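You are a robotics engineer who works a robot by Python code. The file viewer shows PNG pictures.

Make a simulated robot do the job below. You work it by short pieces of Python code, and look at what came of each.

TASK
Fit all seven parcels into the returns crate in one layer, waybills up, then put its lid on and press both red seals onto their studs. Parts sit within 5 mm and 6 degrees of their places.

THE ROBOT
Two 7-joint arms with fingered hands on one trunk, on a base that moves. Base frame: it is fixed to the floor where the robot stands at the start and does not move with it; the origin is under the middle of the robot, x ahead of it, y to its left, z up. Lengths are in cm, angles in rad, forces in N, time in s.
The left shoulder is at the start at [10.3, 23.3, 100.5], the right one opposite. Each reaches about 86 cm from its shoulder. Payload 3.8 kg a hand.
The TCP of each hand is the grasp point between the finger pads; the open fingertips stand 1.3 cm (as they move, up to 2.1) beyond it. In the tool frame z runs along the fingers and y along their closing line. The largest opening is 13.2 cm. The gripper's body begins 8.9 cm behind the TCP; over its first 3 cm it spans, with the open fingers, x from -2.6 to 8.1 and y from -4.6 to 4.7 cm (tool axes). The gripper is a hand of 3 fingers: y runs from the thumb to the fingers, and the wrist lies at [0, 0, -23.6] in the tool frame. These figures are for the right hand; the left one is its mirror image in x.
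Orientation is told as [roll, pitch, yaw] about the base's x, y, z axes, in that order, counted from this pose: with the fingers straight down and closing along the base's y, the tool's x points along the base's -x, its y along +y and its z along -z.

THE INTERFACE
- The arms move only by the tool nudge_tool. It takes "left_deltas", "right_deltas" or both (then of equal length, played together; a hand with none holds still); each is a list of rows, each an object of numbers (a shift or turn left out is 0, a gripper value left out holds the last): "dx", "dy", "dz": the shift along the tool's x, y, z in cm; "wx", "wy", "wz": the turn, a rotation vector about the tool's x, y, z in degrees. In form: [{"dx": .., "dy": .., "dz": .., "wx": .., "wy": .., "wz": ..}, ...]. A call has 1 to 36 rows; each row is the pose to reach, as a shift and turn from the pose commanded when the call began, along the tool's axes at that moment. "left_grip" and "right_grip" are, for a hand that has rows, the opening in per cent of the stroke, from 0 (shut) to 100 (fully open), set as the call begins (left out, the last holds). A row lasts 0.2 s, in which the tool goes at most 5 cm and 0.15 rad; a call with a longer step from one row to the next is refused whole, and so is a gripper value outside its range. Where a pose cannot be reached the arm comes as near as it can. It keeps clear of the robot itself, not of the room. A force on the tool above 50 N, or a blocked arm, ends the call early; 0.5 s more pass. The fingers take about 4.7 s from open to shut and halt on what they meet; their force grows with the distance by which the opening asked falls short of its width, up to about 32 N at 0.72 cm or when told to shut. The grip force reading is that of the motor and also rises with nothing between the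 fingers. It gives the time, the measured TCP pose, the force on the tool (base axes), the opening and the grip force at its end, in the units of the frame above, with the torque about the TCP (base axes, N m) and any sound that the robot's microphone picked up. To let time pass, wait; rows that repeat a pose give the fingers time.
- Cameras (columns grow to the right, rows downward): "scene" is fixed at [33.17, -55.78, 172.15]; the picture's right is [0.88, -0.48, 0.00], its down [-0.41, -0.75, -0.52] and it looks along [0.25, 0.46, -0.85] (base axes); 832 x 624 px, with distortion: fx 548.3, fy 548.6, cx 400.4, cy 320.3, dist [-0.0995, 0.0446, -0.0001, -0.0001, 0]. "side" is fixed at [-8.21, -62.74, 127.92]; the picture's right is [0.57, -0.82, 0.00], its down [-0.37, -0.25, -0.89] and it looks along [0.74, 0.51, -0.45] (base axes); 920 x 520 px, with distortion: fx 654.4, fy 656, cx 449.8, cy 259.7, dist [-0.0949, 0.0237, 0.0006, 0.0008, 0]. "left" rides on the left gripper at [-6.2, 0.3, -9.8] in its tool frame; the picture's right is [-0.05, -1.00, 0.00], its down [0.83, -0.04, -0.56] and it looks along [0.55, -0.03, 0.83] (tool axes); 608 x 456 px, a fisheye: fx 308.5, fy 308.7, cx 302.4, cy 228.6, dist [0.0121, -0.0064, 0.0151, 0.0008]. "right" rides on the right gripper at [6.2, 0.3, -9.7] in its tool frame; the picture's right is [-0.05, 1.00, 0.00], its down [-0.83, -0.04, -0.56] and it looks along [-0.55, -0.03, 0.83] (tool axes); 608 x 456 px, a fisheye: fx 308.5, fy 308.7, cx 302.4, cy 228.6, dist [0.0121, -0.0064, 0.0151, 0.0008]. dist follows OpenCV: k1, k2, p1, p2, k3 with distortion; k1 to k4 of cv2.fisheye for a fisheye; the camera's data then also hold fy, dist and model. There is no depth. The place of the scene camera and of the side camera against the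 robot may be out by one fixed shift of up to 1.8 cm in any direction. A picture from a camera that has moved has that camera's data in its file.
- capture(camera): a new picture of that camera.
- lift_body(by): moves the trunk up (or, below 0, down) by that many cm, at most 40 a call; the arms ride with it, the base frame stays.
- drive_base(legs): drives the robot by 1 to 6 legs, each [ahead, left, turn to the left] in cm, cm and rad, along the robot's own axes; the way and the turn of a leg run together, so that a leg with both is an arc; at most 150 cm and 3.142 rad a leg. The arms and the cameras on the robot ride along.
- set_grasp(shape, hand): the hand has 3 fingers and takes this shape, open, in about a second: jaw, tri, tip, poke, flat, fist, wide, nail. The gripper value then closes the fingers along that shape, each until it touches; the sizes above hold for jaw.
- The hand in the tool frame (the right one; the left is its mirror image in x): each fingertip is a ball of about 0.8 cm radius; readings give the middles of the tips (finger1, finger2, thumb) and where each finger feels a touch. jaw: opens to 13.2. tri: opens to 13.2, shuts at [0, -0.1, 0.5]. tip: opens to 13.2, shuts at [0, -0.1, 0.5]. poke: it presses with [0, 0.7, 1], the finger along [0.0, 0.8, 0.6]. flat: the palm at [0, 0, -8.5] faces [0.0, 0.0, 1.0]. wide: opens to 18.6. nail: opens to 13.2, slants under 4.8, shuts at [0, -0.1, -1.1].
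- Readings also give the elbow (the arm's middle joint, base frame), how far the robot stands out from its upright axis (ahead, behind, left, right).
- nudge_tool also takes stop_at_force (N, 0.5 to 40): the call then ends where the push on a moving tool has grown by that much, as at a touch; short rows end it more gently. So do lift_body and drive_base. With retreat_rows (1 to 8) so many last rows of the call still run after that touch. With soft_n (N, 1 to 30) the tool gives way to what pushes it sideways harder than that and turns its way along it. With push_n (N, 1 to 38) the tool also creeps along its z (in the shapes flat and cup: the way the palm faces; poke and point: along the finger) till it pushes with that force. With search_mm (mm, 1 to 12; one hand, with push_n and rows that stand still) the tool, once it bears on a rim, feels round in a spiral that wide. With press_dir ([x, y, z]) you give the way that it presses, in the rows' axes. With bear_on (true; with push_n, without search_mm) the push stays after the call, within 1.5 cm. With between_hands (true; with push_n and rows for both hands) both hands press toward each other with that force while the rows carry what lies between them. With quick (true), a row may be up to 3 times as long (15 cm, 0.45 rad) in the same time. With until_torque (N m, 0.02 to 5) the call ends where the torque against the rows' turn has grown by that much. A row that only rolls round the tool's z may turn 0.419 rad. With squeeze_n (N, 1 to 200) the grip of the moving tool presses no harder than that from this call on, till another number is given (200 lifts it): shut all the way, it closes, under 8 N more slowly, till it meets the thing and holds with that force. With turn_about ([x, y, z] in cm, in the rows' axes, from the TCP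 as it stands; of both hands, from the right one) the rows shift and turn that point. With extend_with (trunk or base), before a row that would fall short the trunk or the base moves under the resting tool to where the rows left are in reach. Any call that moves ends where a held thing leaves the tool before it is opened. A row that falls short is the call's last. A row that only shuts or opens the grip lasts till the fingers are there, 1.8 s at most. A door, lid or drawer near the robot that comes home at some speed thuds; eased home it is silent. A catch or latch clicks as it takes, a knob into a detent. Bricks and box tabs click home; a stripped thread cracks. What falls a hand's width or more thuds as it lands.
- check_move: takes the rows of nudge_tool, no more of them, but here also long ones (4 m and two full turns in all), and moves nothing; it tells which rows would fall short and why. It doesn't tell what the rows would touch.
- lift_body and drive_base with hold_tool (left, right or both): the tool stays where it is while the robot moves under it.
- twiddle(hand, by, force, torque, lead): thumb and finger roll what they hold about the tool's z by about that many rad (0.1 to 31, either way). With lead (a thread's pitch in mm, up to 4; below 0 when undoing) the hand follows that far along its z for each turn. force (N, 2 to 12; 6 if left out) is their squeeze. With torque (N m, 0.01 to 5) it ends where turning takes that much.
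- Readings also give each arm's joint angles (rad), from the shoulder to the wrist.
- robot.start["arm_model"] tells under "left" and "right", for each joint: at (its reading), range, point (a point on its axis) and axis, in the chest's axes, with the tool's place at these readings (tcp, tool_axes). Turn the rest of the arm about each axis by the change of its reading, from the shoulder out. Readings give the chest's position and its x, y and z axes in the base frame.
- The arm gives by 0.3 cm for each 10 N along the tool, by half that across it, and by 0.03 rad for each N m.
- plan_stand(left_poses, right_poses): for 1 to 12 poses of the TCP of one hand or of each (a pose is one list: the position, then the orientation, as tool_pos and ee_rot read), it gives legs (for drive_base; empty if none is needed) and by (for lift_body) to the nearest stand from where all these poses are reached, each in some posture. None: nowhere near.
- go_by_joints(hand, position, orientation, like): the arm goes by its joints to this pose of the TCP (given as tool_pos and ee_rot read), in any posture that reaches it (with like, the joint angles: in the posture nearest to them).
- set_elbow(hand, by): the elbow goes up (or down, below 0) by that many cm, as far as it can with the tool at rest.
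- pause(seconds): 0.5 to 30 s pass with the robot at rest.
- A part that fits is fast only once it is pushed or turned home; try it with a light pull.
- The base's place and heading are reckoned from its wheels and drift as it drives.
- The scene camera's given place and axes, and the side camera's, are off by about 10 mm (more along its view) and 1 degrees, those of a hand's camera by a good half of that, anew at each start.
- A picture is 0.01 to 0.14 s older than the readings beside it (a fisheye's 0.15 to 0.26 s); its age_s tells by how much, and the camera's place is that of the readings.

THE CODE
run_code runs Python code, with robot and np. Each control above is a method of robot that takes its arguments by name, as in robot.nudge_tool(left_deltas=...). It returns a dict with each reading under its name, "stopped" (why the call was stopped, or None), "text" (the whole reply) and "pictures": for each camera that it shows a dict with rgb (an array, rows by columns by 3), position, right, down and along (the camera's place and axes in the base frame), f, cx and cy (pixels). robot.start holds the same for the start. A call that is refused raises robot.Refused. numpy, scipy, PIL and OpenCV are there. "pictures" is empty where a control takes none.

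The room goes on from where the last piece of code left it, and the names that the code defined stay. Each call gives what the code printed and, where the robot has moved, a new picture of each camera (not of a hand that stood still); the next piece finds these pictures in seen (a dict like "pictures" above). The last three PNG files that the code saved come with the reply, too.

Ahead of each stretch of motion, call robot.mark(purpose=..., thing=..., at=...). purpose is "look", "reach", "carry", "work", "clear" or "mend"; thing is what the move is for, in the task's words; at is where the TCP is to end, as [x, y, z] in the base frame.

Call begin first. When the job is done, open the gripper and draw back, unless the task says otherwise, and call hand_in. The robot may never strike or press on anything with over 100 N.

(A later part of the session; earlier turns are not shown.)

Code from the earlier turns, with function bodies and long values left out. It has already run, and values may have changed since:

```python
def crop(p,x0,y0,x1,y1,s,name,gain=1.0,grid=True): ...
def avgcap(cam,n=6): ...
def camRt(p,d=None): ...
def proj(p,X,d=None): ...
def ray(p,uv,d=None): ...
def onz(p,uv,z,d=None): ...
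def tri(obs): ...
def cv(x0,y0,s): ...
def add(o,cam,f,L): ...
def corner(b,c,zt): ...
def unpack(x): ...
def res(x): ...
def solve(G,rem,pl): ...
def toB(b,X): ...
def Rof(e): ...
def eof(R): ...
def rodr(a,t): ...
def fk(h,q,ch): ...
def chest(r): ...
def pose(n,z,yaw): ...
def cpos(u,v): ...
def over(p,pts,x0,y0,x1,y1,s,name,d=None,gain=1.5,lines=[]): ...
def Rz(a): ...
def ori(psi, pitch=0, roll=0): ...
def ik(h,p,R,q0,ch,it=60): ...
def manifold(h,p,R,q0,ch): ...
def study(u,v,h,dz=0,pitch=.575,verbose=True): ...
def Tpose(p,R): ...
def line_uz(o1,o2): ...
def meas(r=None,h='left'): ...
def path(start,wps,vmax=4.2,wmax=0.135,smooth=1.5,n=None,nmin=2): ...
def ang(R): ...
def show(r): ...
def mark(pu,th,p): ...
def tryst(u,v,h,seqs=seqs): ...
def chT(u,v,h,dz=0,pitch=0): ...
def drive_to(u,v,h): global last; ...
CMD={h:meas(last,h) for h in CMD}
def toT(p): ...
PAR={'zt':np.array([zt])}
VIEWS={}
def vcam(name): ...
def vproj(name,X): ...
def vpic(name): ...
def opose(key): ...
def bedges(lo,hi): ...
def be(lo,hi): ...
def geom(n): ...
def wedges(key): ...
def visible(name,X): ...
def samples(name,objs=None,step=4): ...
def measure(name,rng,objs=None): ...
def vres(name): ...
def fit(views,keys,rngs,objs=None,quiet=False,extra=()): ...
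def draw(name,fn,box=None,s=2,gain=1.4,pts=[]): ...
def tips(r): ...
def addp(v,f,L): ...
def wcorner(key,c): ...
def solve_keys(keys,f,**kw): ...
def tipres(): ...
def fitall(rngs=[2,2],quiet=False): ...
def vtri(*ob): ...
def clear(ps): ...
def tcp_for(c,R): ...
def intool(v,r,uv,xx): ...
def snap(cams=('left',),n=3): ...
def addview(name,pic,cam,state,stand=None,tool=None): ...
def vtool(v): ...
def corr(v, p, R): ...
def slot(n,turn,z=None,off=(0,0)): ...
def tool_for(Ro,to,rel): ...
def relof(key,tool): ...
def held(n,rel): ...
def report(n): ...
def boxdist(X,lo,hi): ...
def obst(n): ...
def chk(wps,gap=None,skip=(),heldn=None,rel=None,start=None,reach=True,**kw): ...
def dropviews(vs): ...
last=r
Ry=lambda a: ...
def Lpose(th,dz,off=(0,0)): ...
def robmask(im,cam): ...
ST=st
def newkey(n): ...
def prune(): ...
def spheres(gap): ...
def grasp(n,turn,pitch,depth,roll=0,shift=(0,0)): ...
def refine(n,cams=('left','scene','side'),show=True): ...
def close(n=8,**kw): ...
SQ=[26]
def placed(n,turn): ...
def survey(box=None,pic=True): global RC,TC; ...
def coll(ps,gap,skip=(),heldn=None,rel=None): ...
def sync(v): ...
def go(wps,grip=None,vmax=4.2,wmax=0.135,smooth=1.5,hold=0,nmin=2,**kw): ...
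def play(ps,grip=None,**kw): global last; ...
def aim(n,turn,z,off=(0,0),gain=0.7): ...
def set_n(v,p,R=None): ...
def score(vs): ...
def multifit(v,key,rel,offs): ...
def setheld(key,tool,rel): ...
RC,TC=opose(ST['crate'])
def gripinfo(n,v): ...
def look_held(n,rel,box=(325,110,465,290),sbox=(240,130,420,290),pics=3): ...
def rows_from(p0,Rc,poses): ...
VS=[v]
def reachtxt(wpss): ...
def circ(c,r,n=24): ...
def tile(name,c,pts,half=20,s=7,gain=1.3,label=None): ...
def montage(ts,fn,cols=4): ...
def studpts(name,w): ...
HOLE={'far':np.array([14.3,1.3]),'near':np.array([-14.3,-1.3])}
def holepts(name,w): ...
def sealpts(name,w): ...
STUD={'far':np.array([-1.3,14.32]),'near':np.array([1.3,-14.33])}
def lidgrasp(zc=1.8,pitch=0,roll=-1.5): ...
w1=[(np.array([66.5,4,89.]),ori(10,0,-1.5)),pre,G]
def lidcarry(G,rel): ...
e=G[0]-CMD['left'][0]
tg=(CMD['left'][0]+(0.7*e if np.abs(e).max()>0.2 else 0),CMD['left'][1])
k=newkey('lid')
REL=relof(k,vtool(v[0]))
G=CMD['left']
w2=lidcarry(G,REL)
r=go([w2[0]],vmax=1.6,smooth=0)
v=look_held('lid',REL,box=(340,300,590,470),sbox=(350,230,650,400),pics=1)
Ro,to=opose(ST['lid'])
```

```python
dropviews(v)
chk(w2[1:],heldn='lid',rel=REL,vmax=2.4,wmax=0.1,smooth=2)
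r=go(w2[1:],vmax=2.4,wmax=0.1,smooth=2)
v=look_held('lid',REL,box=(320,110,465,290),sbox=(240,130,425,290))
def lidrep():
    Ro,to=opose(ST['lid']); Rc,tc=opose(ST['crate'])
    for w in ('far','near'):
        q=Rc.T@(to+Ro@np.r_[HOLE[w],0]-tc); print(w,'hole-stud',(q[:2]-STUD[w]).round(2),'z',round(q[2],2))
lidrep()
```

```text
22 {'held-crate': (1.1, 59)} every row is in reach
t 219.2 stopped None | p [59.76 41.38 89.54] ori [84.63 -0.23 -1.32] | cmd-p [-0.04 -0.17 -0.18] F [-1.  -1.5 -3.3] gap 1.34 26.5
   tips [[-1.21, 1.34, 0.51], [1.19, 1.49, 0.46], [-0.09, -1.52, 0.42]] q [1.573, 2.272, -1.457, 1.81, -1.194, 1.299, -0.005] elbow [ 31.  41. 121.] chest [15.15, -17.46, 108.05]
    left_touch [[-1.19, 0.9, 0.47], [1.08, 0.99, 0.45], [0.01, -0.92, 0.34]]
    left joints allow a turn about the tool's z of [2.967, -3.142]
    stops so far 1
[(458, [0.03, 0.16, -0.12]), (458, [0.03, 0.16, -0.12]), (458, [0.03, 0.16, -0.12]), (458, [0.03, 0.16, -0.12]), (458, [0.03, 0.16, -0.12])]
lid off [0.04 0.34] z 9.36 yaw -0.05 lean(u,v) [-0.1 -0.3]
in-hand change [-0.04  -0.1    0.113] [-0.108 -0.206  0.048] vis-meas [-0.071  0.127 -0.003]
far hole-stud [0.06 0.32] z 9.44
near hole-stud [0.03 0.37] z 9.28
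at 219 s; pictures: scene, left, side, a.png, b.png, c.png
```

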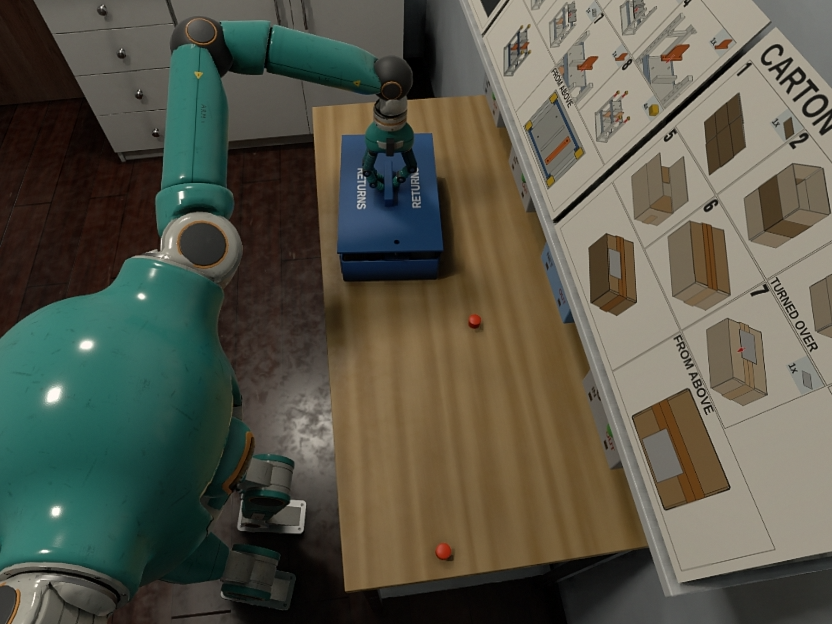

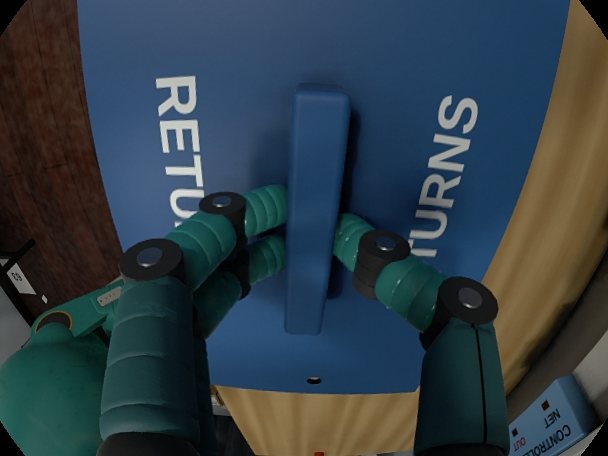

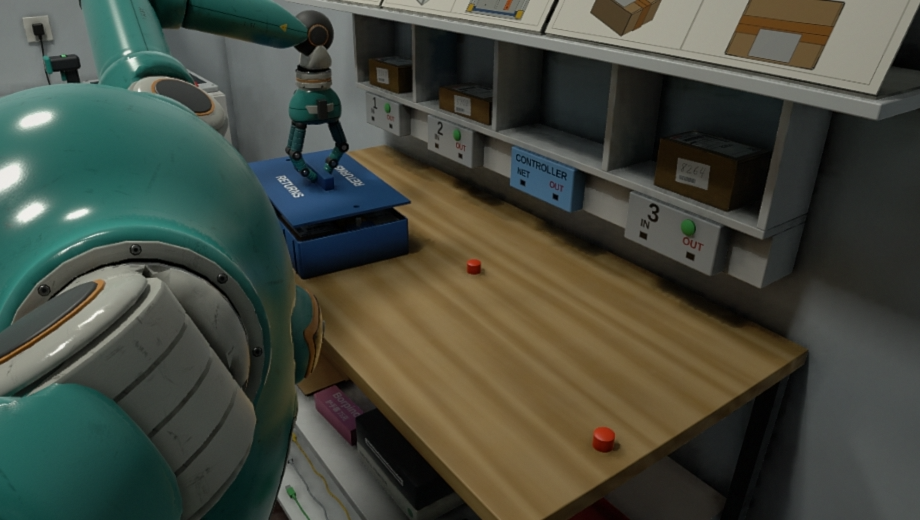

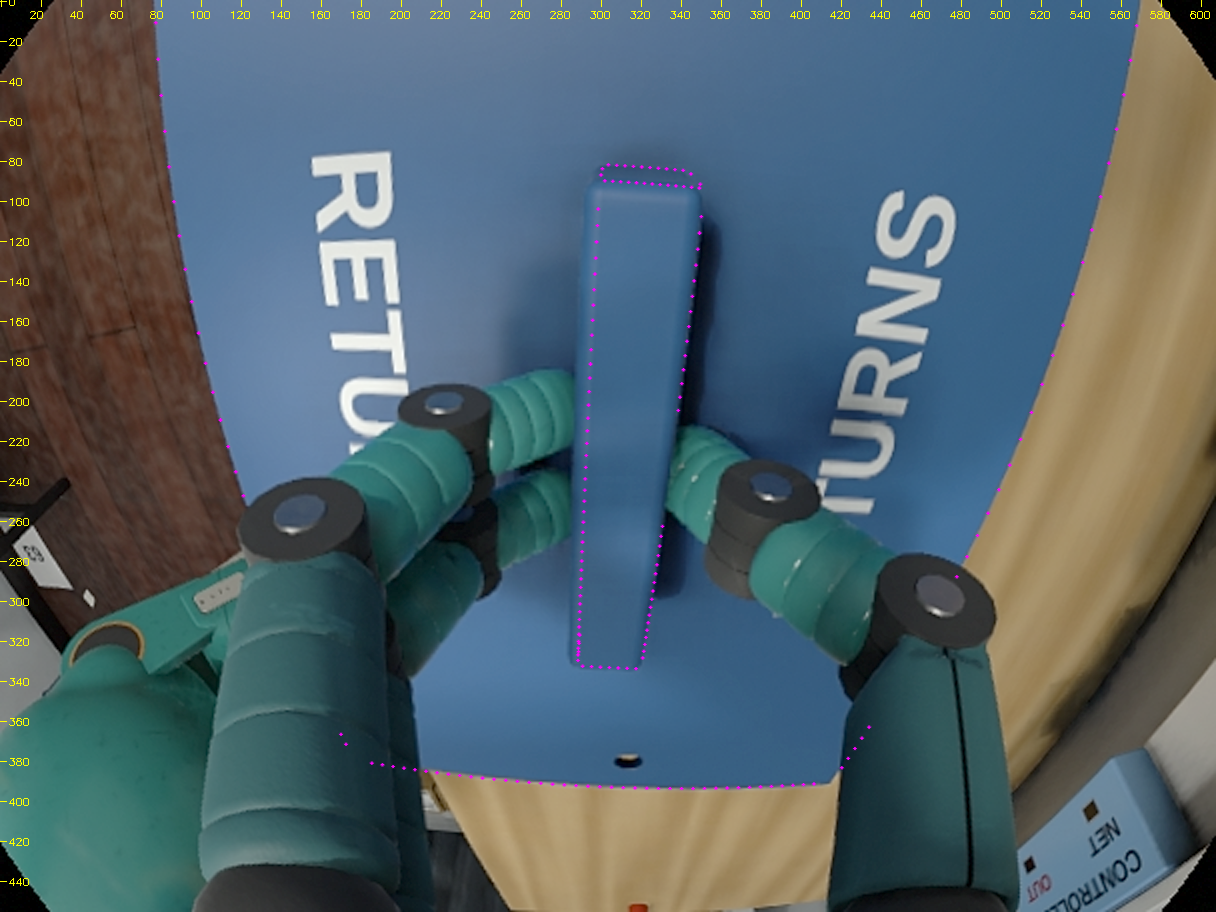

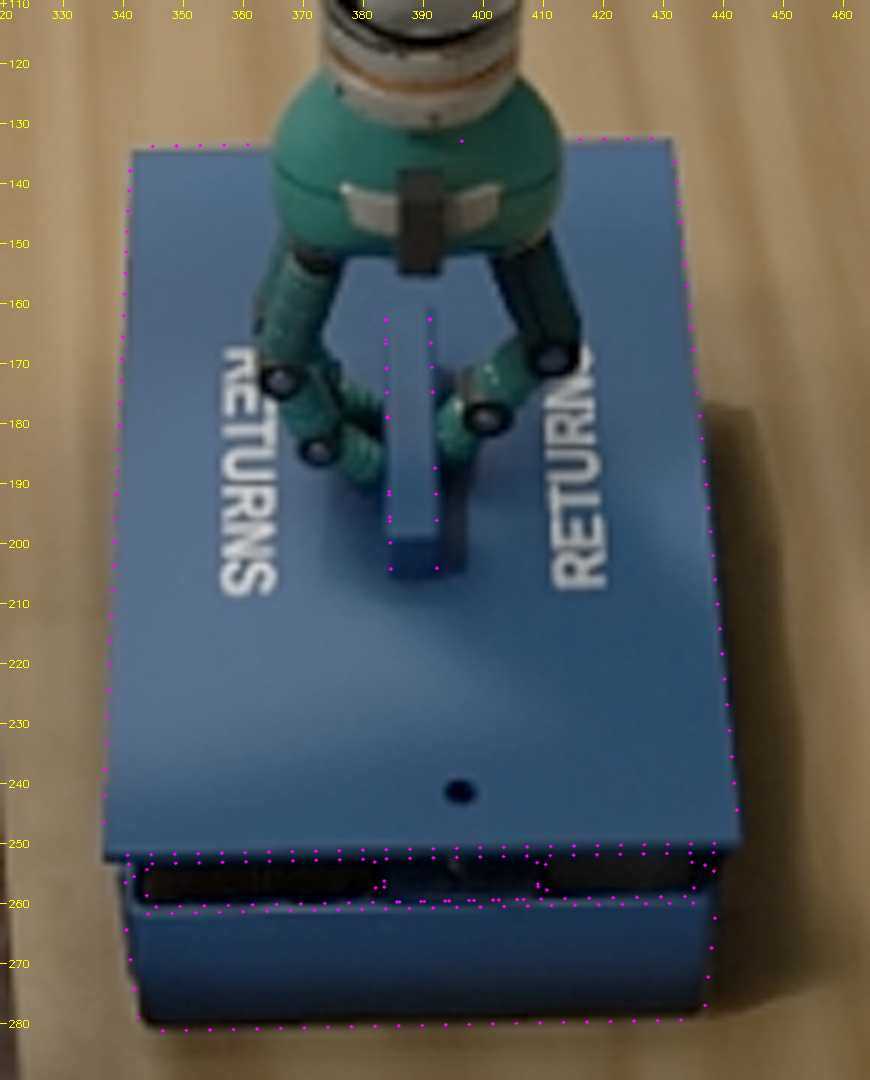

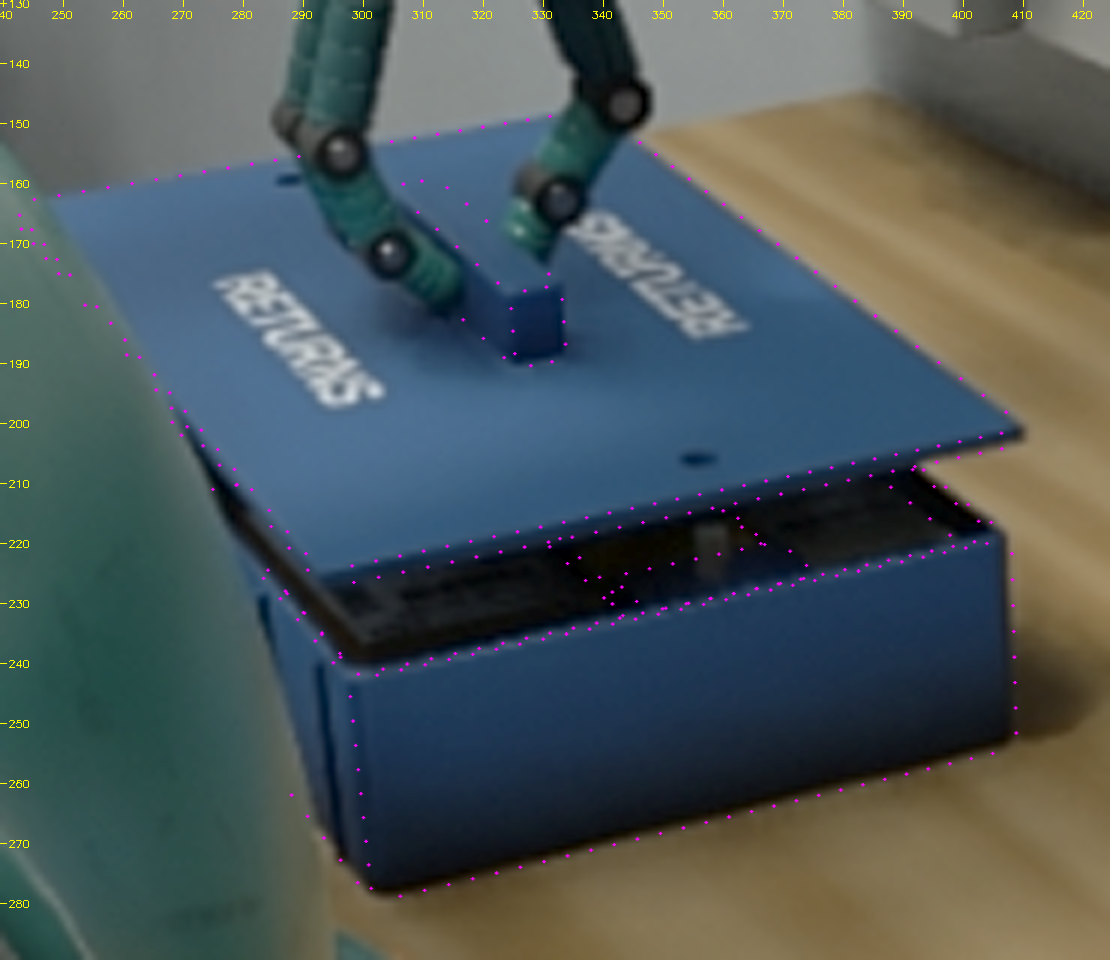

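```python
def blob(name,uv,hw=6,hh=5,dark=True):
    im=VIEWS[name]['p']['rgb'].astype(float).sum(2); x0=int(round(uv[0])); y0=int(round(uv[1]))
    t=im[y0-hh:y0+hh+1,x0-hw:x0+hw+1]; bg=np.median(np.r_[t[0],t[-1],t[:,0],t[:,-1]])
    w=(bg-t) if dark else (t-bg); w=np.clip(w-0.25*w.max(),0,None); Y,X=np.mgrid[y0-hh:y0+hh+1,x0-hw:x0+hw+1]
    return np.array([(w*X).sum(),(w*Y).sum()])/w.sum()
def holetri(v,w='near'):
    Ro,to=opose(VIEWS[v[1]]['state']['lid']); c=to+Ro@np.r_[HOLE[w],PAR['lid.d'][2]]
    ob=[(k,blob(k,vproj(k,np.array([c]))[0],6,4)) for k in v[1:]]
    X,e=vtri(*ob); Rc,tc=opose(ST['crate']); q=Rc.T@(X-tc)
    print('hole tri',(q[:2]-STUD[w]).round(2),round(q[2],2),e,[(uv-vproj(k,np.array([c]))[0]).round(2) for k,uv in ob])
holetri(v)
ts=[tile(k,*studpts(k,w),half=10,s=14) for k,w in (('scene53','near'),('side53','near'),('scene60','near'),(v[2],'near'),('scene46','far'),('side61','far'),('scene54','far'),('side53','far'))]
ts+=[tile(k,*holepts(k,w),half=10,s=14) for k,w in ((v[1],'near'),(v[2],'near'),(v[2],'far'),(v[0],'near'))]
montage(ts,'a.png')
```

```text
hole tri [-0.03  0.41] 9.69 [0.04, 0.04] [array([-0.14,  0.1 ]), array([-0.63,  0.17])]
at 219 s; pictures: a.png
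```

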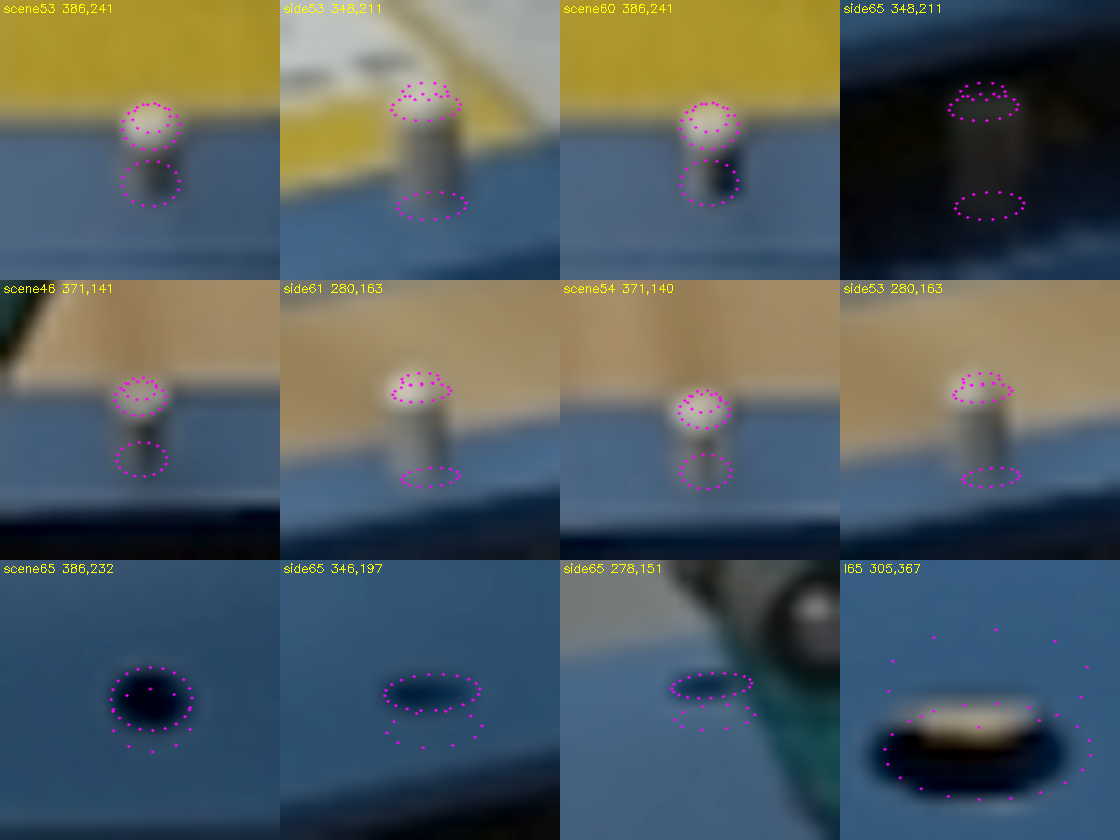

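```python
p,R=CMD['left']
r=go([(p+RC@[-0.02,-0.33,-1.05],R)],vmax=.45,smooth=0,stop_at_force=4)
v0=v; v=look_held('lid',REL,box=(320,110,465,290),sbox=(240,130,425,290),pics=3); lidrep(); holetri(v); dropviews(v0)
montage([tile(k,*holepts(k,w),half=10,s=14) for k,w in ((v[1],'near'),(v[2],'near'),(v[2],'far'),(v[0],'near'))],'a.png')
```

```text
t 220.5 stopped None | p [59.53 41.03 88.66] ori [84.63 -0.29 -1.32] | cmd-p [ 0.14 -0.15 -0.35] F [-0.1  0.2 -3. ] gap 1.32 26.0
   tips [[-1.21, 1.34, 0.51], [1.19, 1.49, 0.46], [-0.09, -1.52, 0.42]] q [1.562, 2.265, -1.471, 1.826, -1.201, 1.267, 0.007] elbow [ 32.  41. 121.] chest [15.15, -17.46, 108.05]
    left_touch [[-1.16, 0.83, 0.58], [1.07, 0.84, 0.46], [0.04, -0.91, 0.39]]
    left joints allow a turn about the tool's z of [2.967, -2.967]
    stops so far 1
[(457, [0.24, 0.21, -0.16]), (457, [0.24, 0.21, -0.16]), (457, [0.24, 0.21, -0.16]), (457, [0.24, 0.21, -0.16]), (457, [0.24, 0.2, -0.16])]
lid off [0.05 0.05] z 8.44 yaw 0.02 lean(u,v) [-0.4 -0.1]
in-hand change [-0.018 -0.273  0.123] [0.454 0.145 0.021] vis-meas [-0.024  0.211 -0.029]
far hole-stud [0.04 0.03] z 8.46
near hole-stud [0.05 0.08] z 8.42
hole tri [0.04 0.06] 8.85 [0.01, 0.01] [array([0.01, 0.17]), array([-0.07,  0.17])]
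at 220 s; pictures: scene, left, side, b.png, c.png, a.png
```

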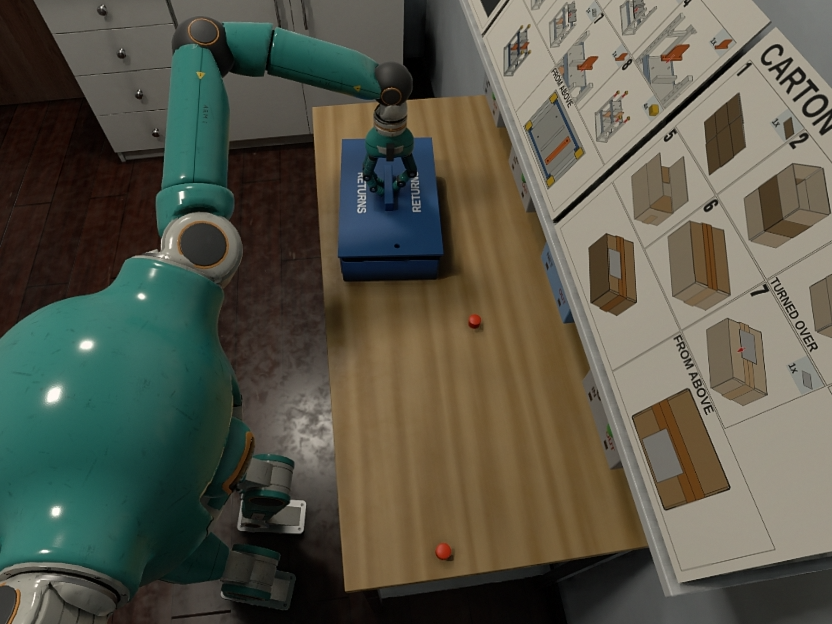

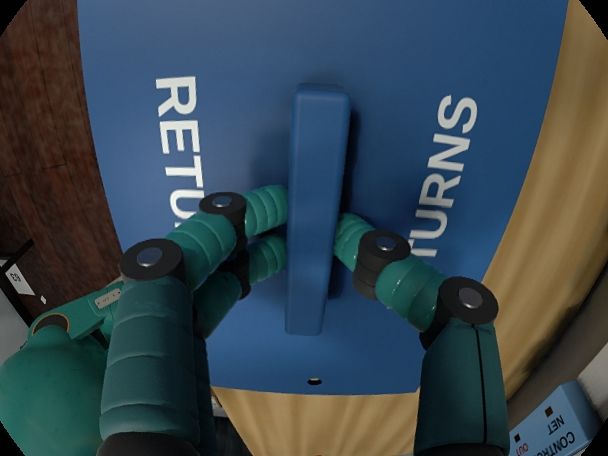

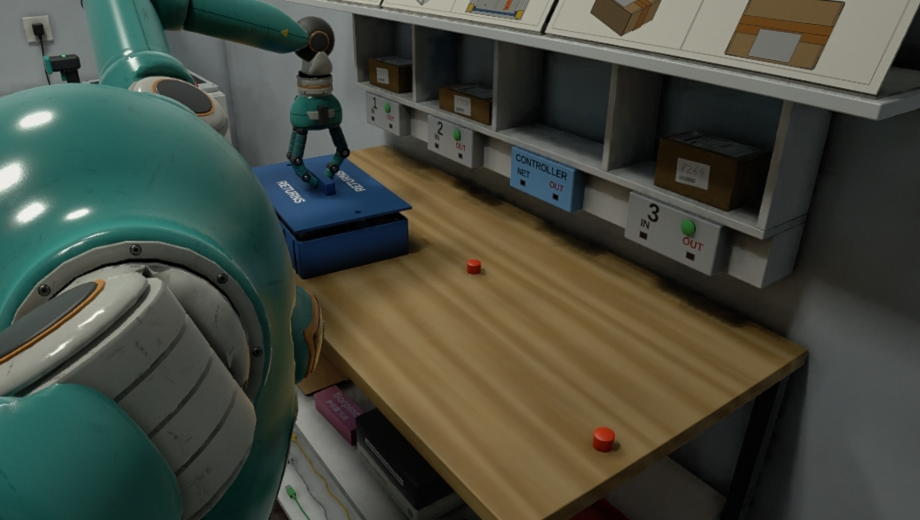

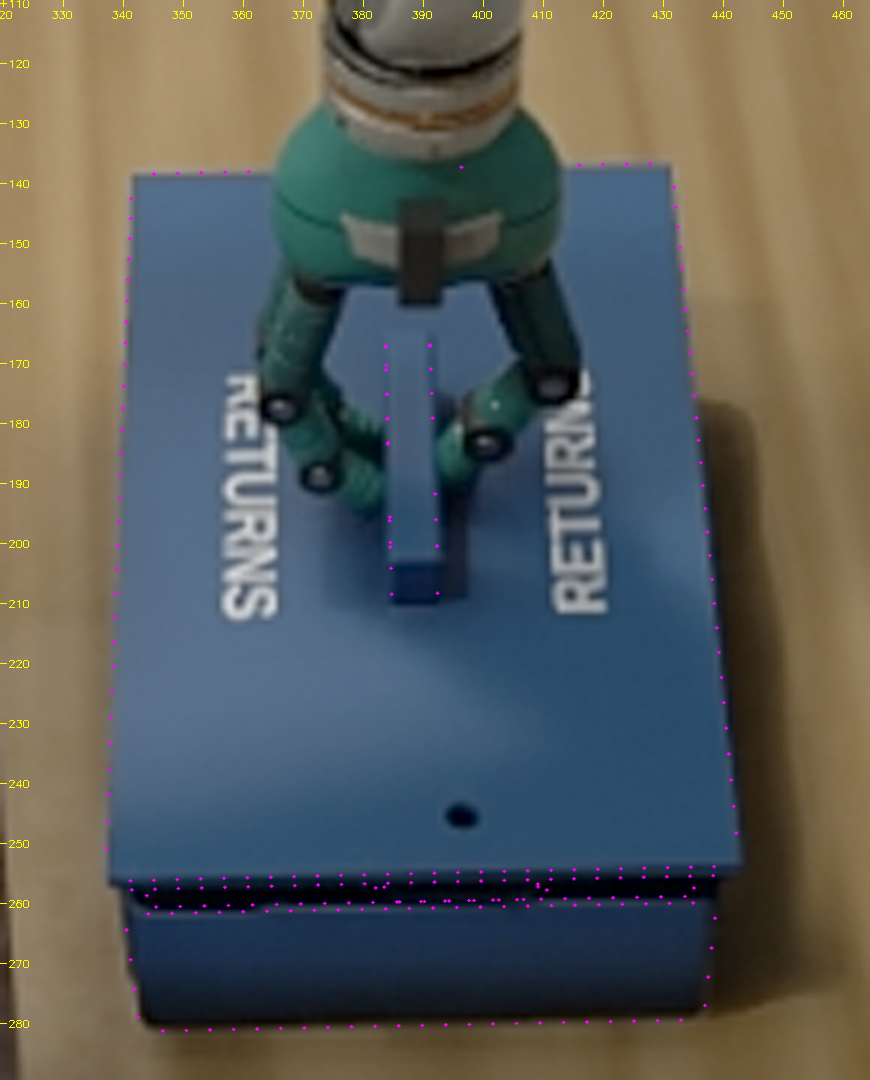

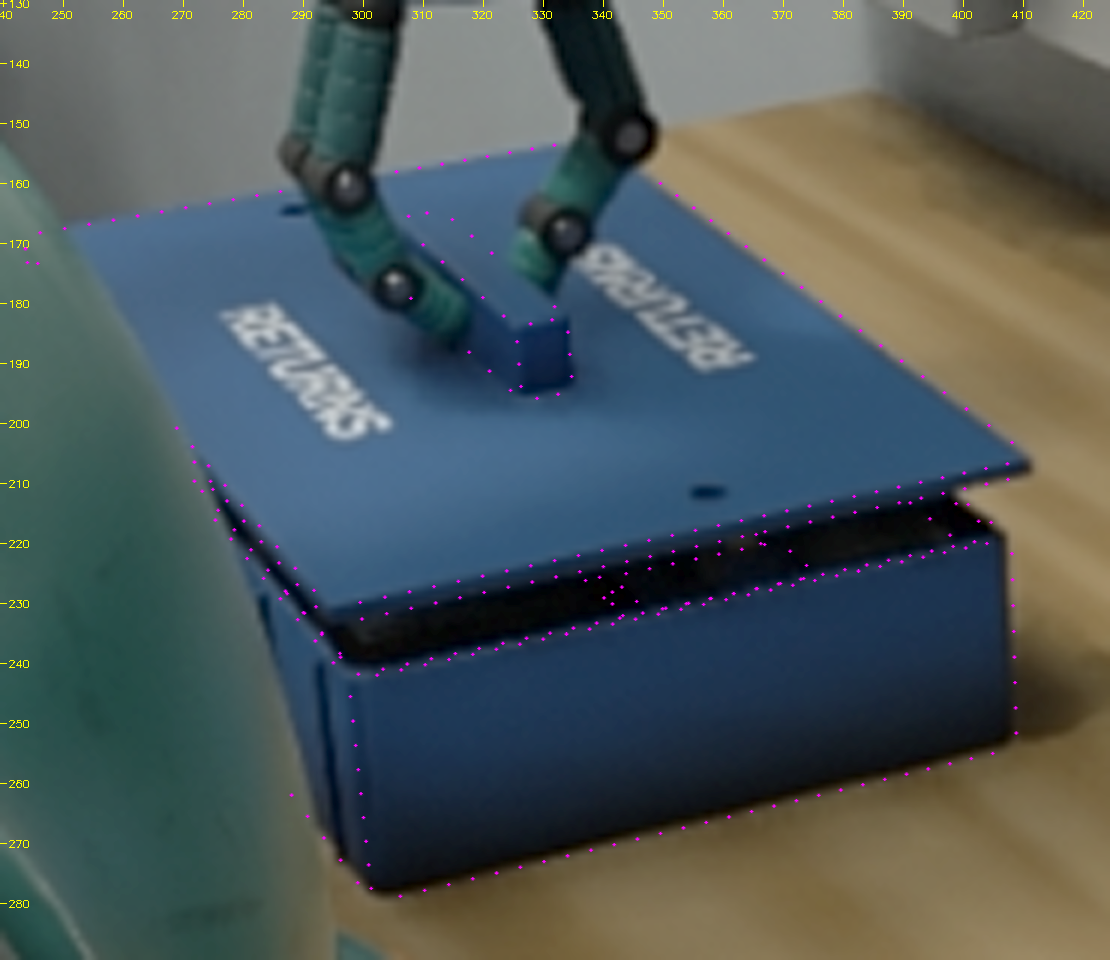

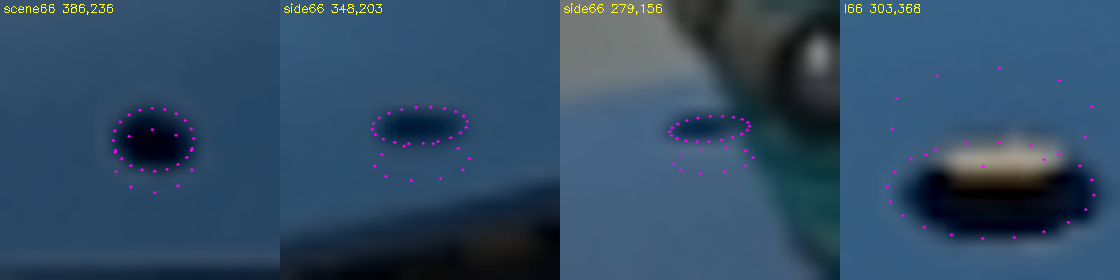

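```python
p,R=CMD['left']
r=go([(p+RC@[-0.04,-0.05,-0.4],R),(p+RC@[-0.04,-0.05,-2.35],R)],vmax=.25,smooth=0,stop_at_force=7)
v0=v; v=look_held('lid',REL,box=(320,110,465,290),sbox=(240,130,425,290),pics=3); lidrep(); dropviews(v0)
print(last['left_wrist_torque'])
```

```text
t 223.3 stopped stopped in row 12 (left hand): the force on the tool changed by as much as was asked; the commanded pose now lies on the row's line, as far along as the tool got | p [59.57 41.07 86.76] ori [84.63 -0.29 -1.32] | cmd-p [ 0.14 -0.15 -0.35] F [ 0.8 -0.4 -1.9] gap 1.38 25.9
   tips [[-1.21, 1.34, 0.51], [1.19, 1.49, 0.46], [-0.09, -1.52, 0.42]] q [1.538, 2.25, -1.504, 1.834, -1.208, 1.206, 0.01] elbow [ 32.  41. 121.] chest [15.14, -17.47, 108.05]
    left_touch [[-1.17, 0.89, 0.64], [1.04, 0.91, 0.45], [0.07, -0.93, 0.37]]
    left joints allow a turn about the tool's z of [2.967, -2.967]
    stops so far 1
    stopped in row 12 (left hand) the force on the tool changed by as much as was asked; the commanded pose now lies on the row's line, as far along as the tool got
[(370, [0.15, 0.13, -0.13]), (370, [0.15, 0.13, -0.13]), (370, [0.15, 0.13, -0.13]), (369, [0.15, 0.14, -0.13]), (369, [0.15, 0.14, -0.13])]
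lid off [0.   0.01] z 6.57 yaw 0.07 lean(u,v) [-0.   0.1]
in-hand change [ 0.012 -0.151  0.068] [-0.088  0.274 -0.06 ] vis-meas [ 0.003  0.164 -0.055]
far hole-stud [-0.02 -0.02] z 6.54
near hole-stud [0.02 0.04] z 6.61
[0.03, -0.02, 0.03]
at 223 s; pictures: scene, left, side, a.png, b.png, c.png
```

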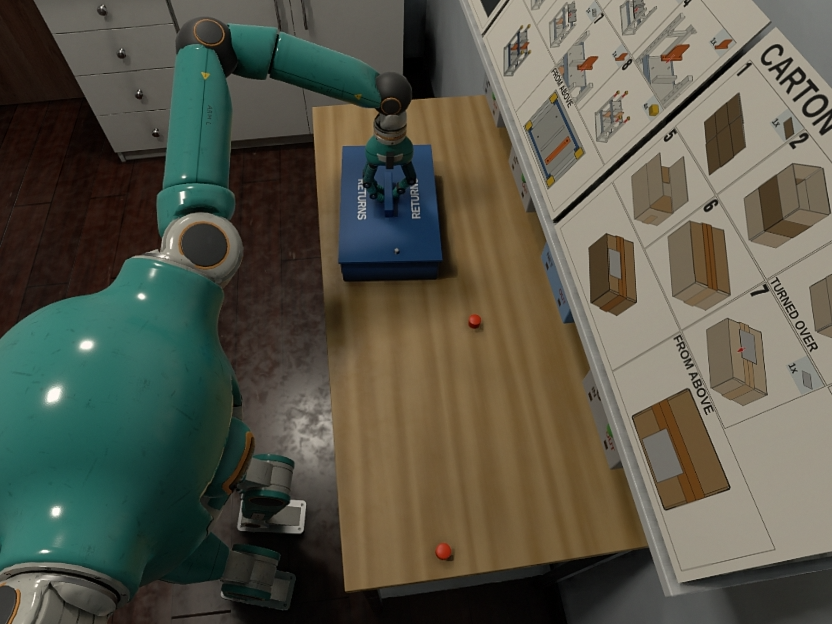

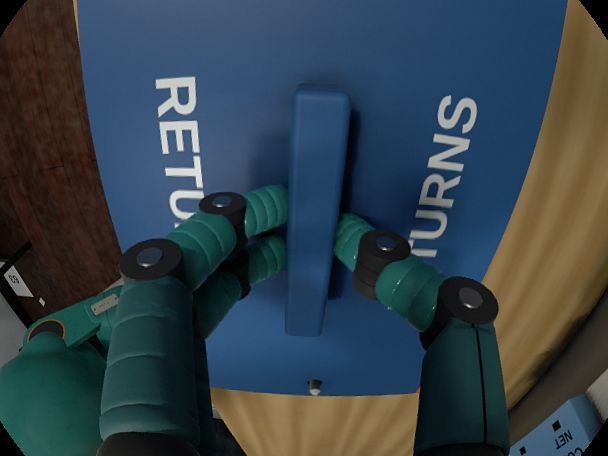

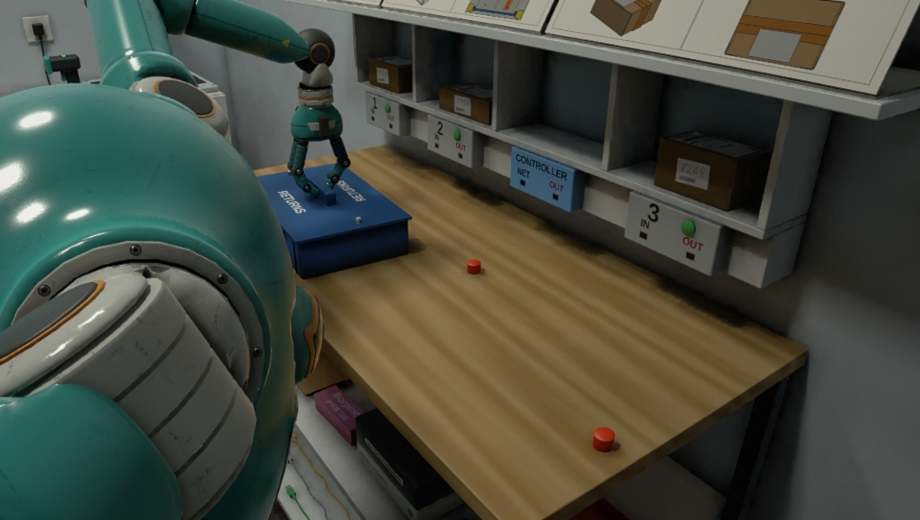

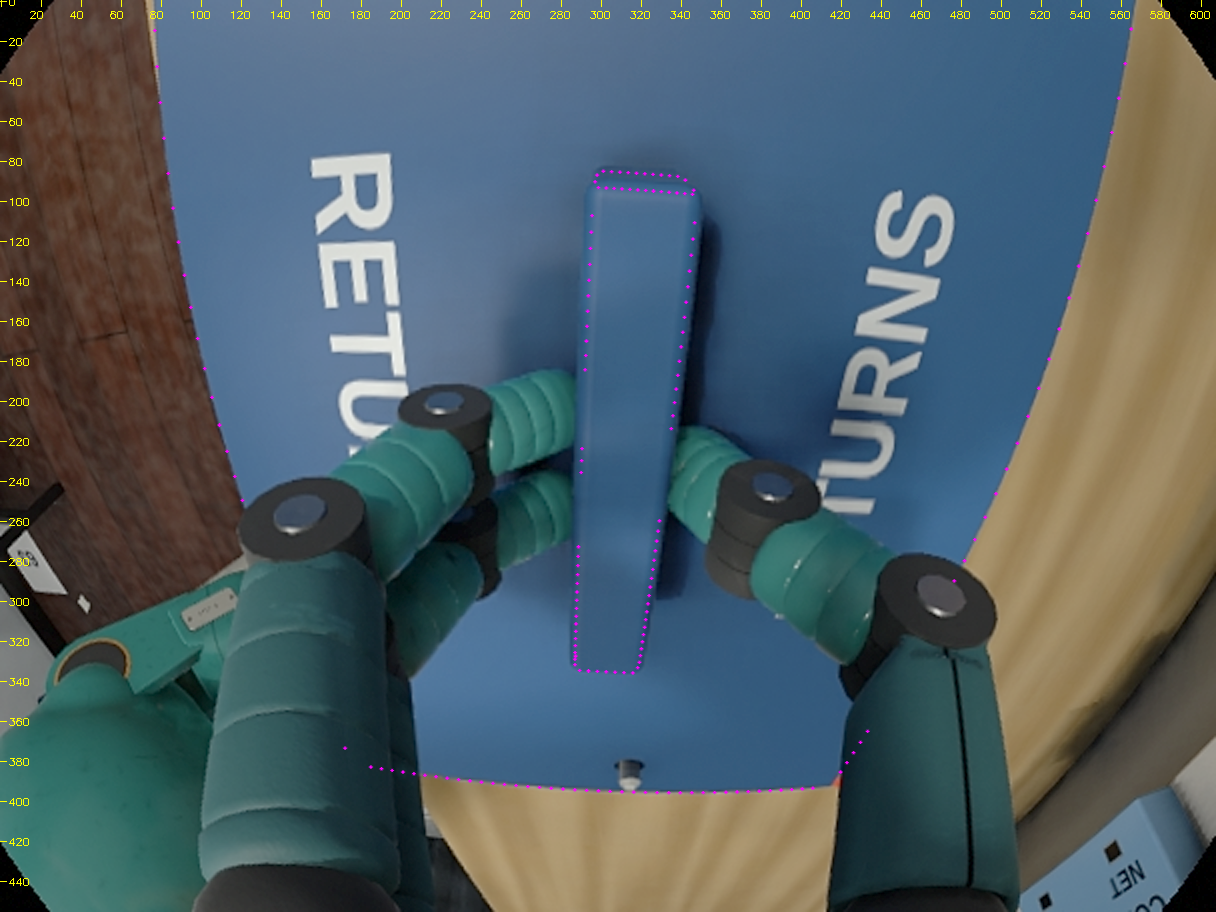

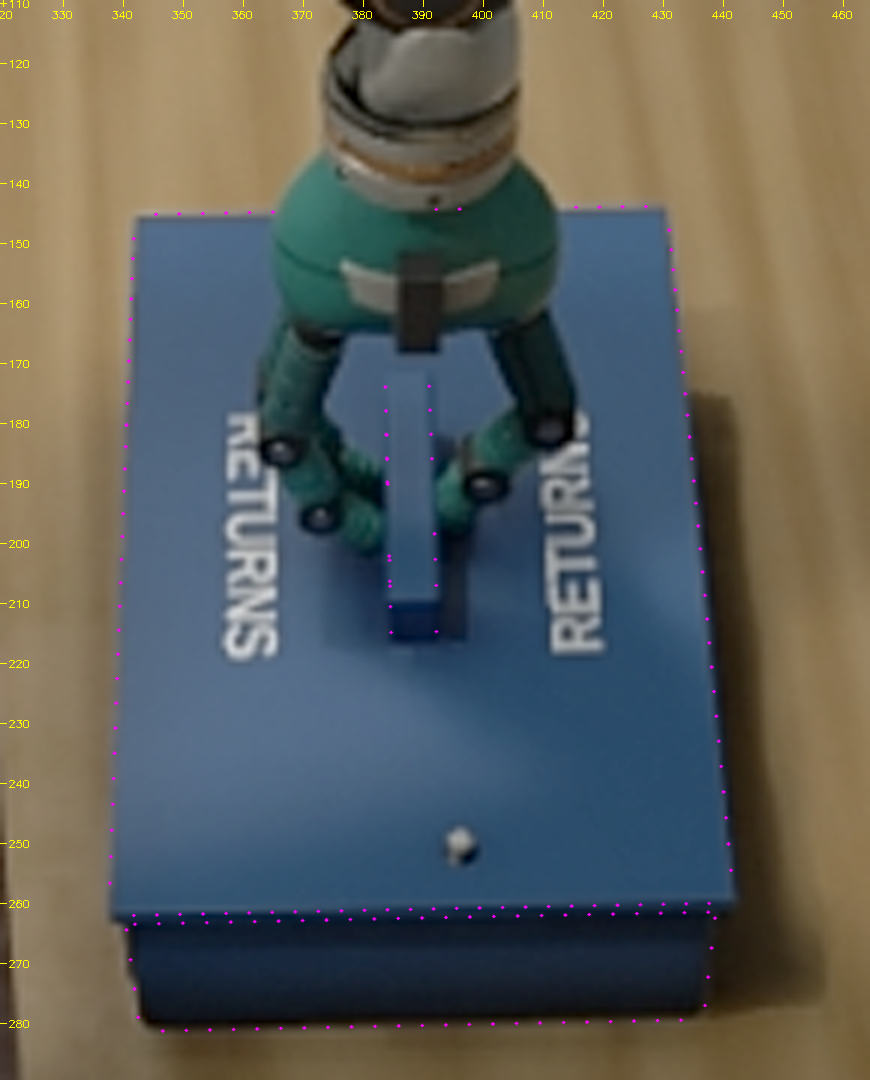

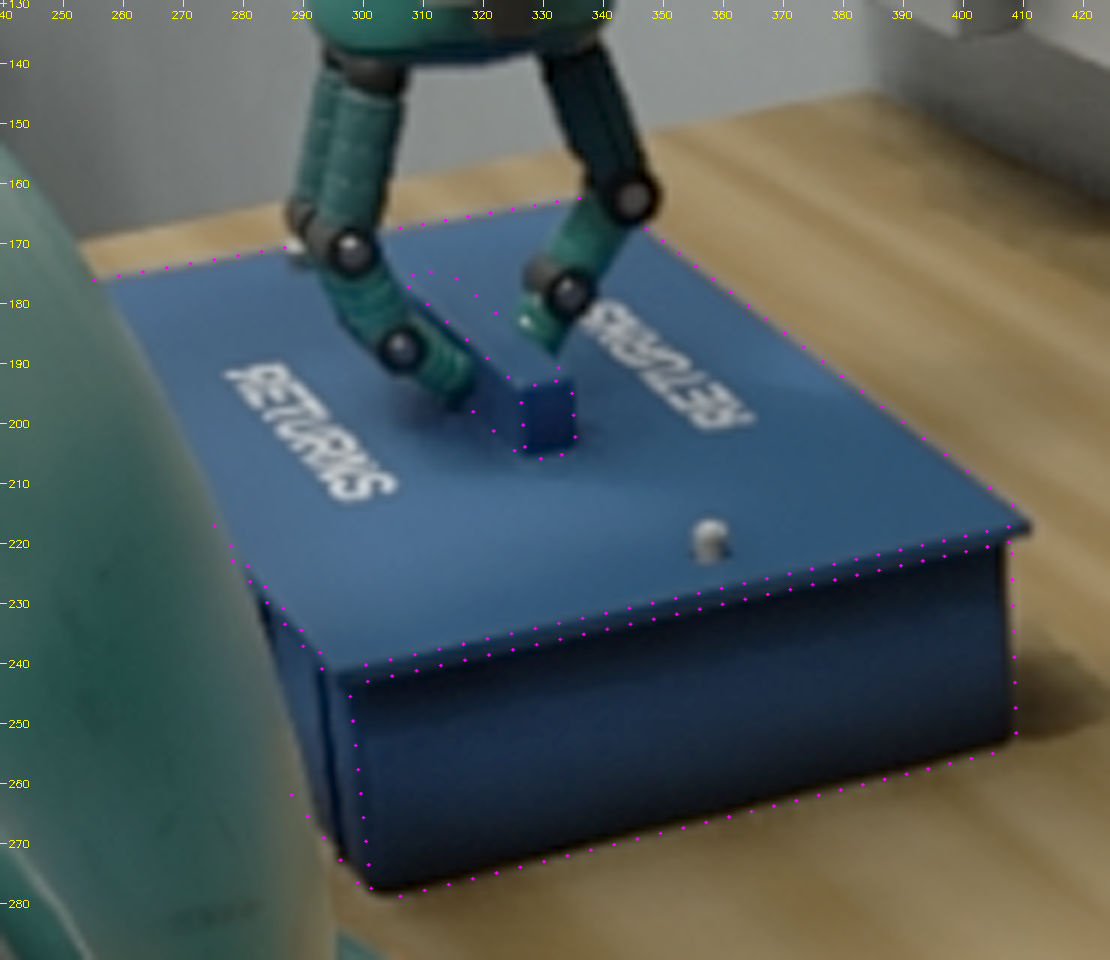

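```python
mark('work','crate lid',CMD['left'][0])
r=play([CMD['left']]*5,push_n=12)
print(r['text'][:900])
CMD['left']=(meas()[0],CMD['left'][1])
v0=v; v=look_held('lid',REL,box=(320,110,465,290),sbox=(240,130,425,290),pics=1); lidrep(); dropviews(v0)
```

```text
t 224.6 stopped None | p [59.58 41.07 86.71] ori [84.52 -0.34 -1.26] | cmd-p [ 0.13 -0.16 -0.3 ] F [-0.5  0.9  8.7] gap 1.39 25.4
   tips [[-1.21, 1.34, 0.51], [1.19, 1.49, 0.46], [-0.09, -1.52, 0.42]] q [1.534, 2.248, -1.504, 1.833, -1.21, 1.199, 0.01] elbow [ 32.  41. 121.] chest [15.11, -17.59, 108.13]
    left_mean force [-0.93, 0.49, 7.13]
    left_touch [[-1.28, 0.84, 0.4], [1.15, 0.92, 0.42], [0.02, -0.94, 0.45]]
    right_mean force [-0.03, 0.2, 0.18]
    left joints allow a turn about the tool's z of [2.967, -2.967]
    stops so far 1
time_s: 224.6
left_tool_pos: [70.4, 16.74, 86.71]
left_ee_rot: [0.022, -0.006, 1.105]
left_ft_force: [-0.2, 1.0, 8.7]
left_mean force: [-0.93, 0.49, 7.13]
left_wrist_torque: [0.0, 0.02, 0.01]
left_finger_gap: 1.39
left_finger_force: 25.4
left_shape: jaw
left_fingertips: [[-1.21, 1.34, 0.51], [1.19, 1.49, 0.46], [-0.09, -1.52, 0.42]]
left_touch: [[-1.28, 0.84, 0.4], [1.15, 0.92, 0.42], [0.02, -0.94, 0.45]]
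left_joint angles: [1.534, 2.248, -1.504, 1.833, -1.21, 1.199, 0.01]
left_elbow: [44.8, 26.73, 120.61]
right_tool_pos: [-0.1, -69.84, 84.84]
right_ee_rot: [-0.002, 0.0, -1.63]
right_ft_force: [0.2, 0.0, 0.6]
right_mean force: [-0.03, 0.2, 0.18]
right_wrist_torque: [-0.01, 0.0, 0.0]
right_finger_gap: 13.2
right_finger_force: 0.1
right_shape: jaw
right_fingertips: [[1.24, 7.46, 0.51], [-1.24, 7.38, 0.51], [0.02, -7.51, 0.38]]
right_joint angles: [-0.735, 1.115, 1.155, 2.267, -1.585, 1.623
[(379, [0.14, 0.15, -0.1]), (379, [0.14, 0.15, -0.1]), (372, [0.14, 0.16, -0.1]), (363, [0.14, 0.16, -0.1]), (363, [0.14, 0.16, -0.1])]
lid off [-0.    0.03] z 6.55 yaw 0.04 lean(u,v) [-0.1  0.2]
in-hand change [-0.068 -0.129  0.057] [-0.081  0.44  -0.13 ] vis-meas [ 0.007  0.1   -0.039]
far hole-stud [-0.01  0.01] z 6.51
near hole-stud [0.01 0.06] z 6.6
at 225 s; pictures: scene, side, a.png
```

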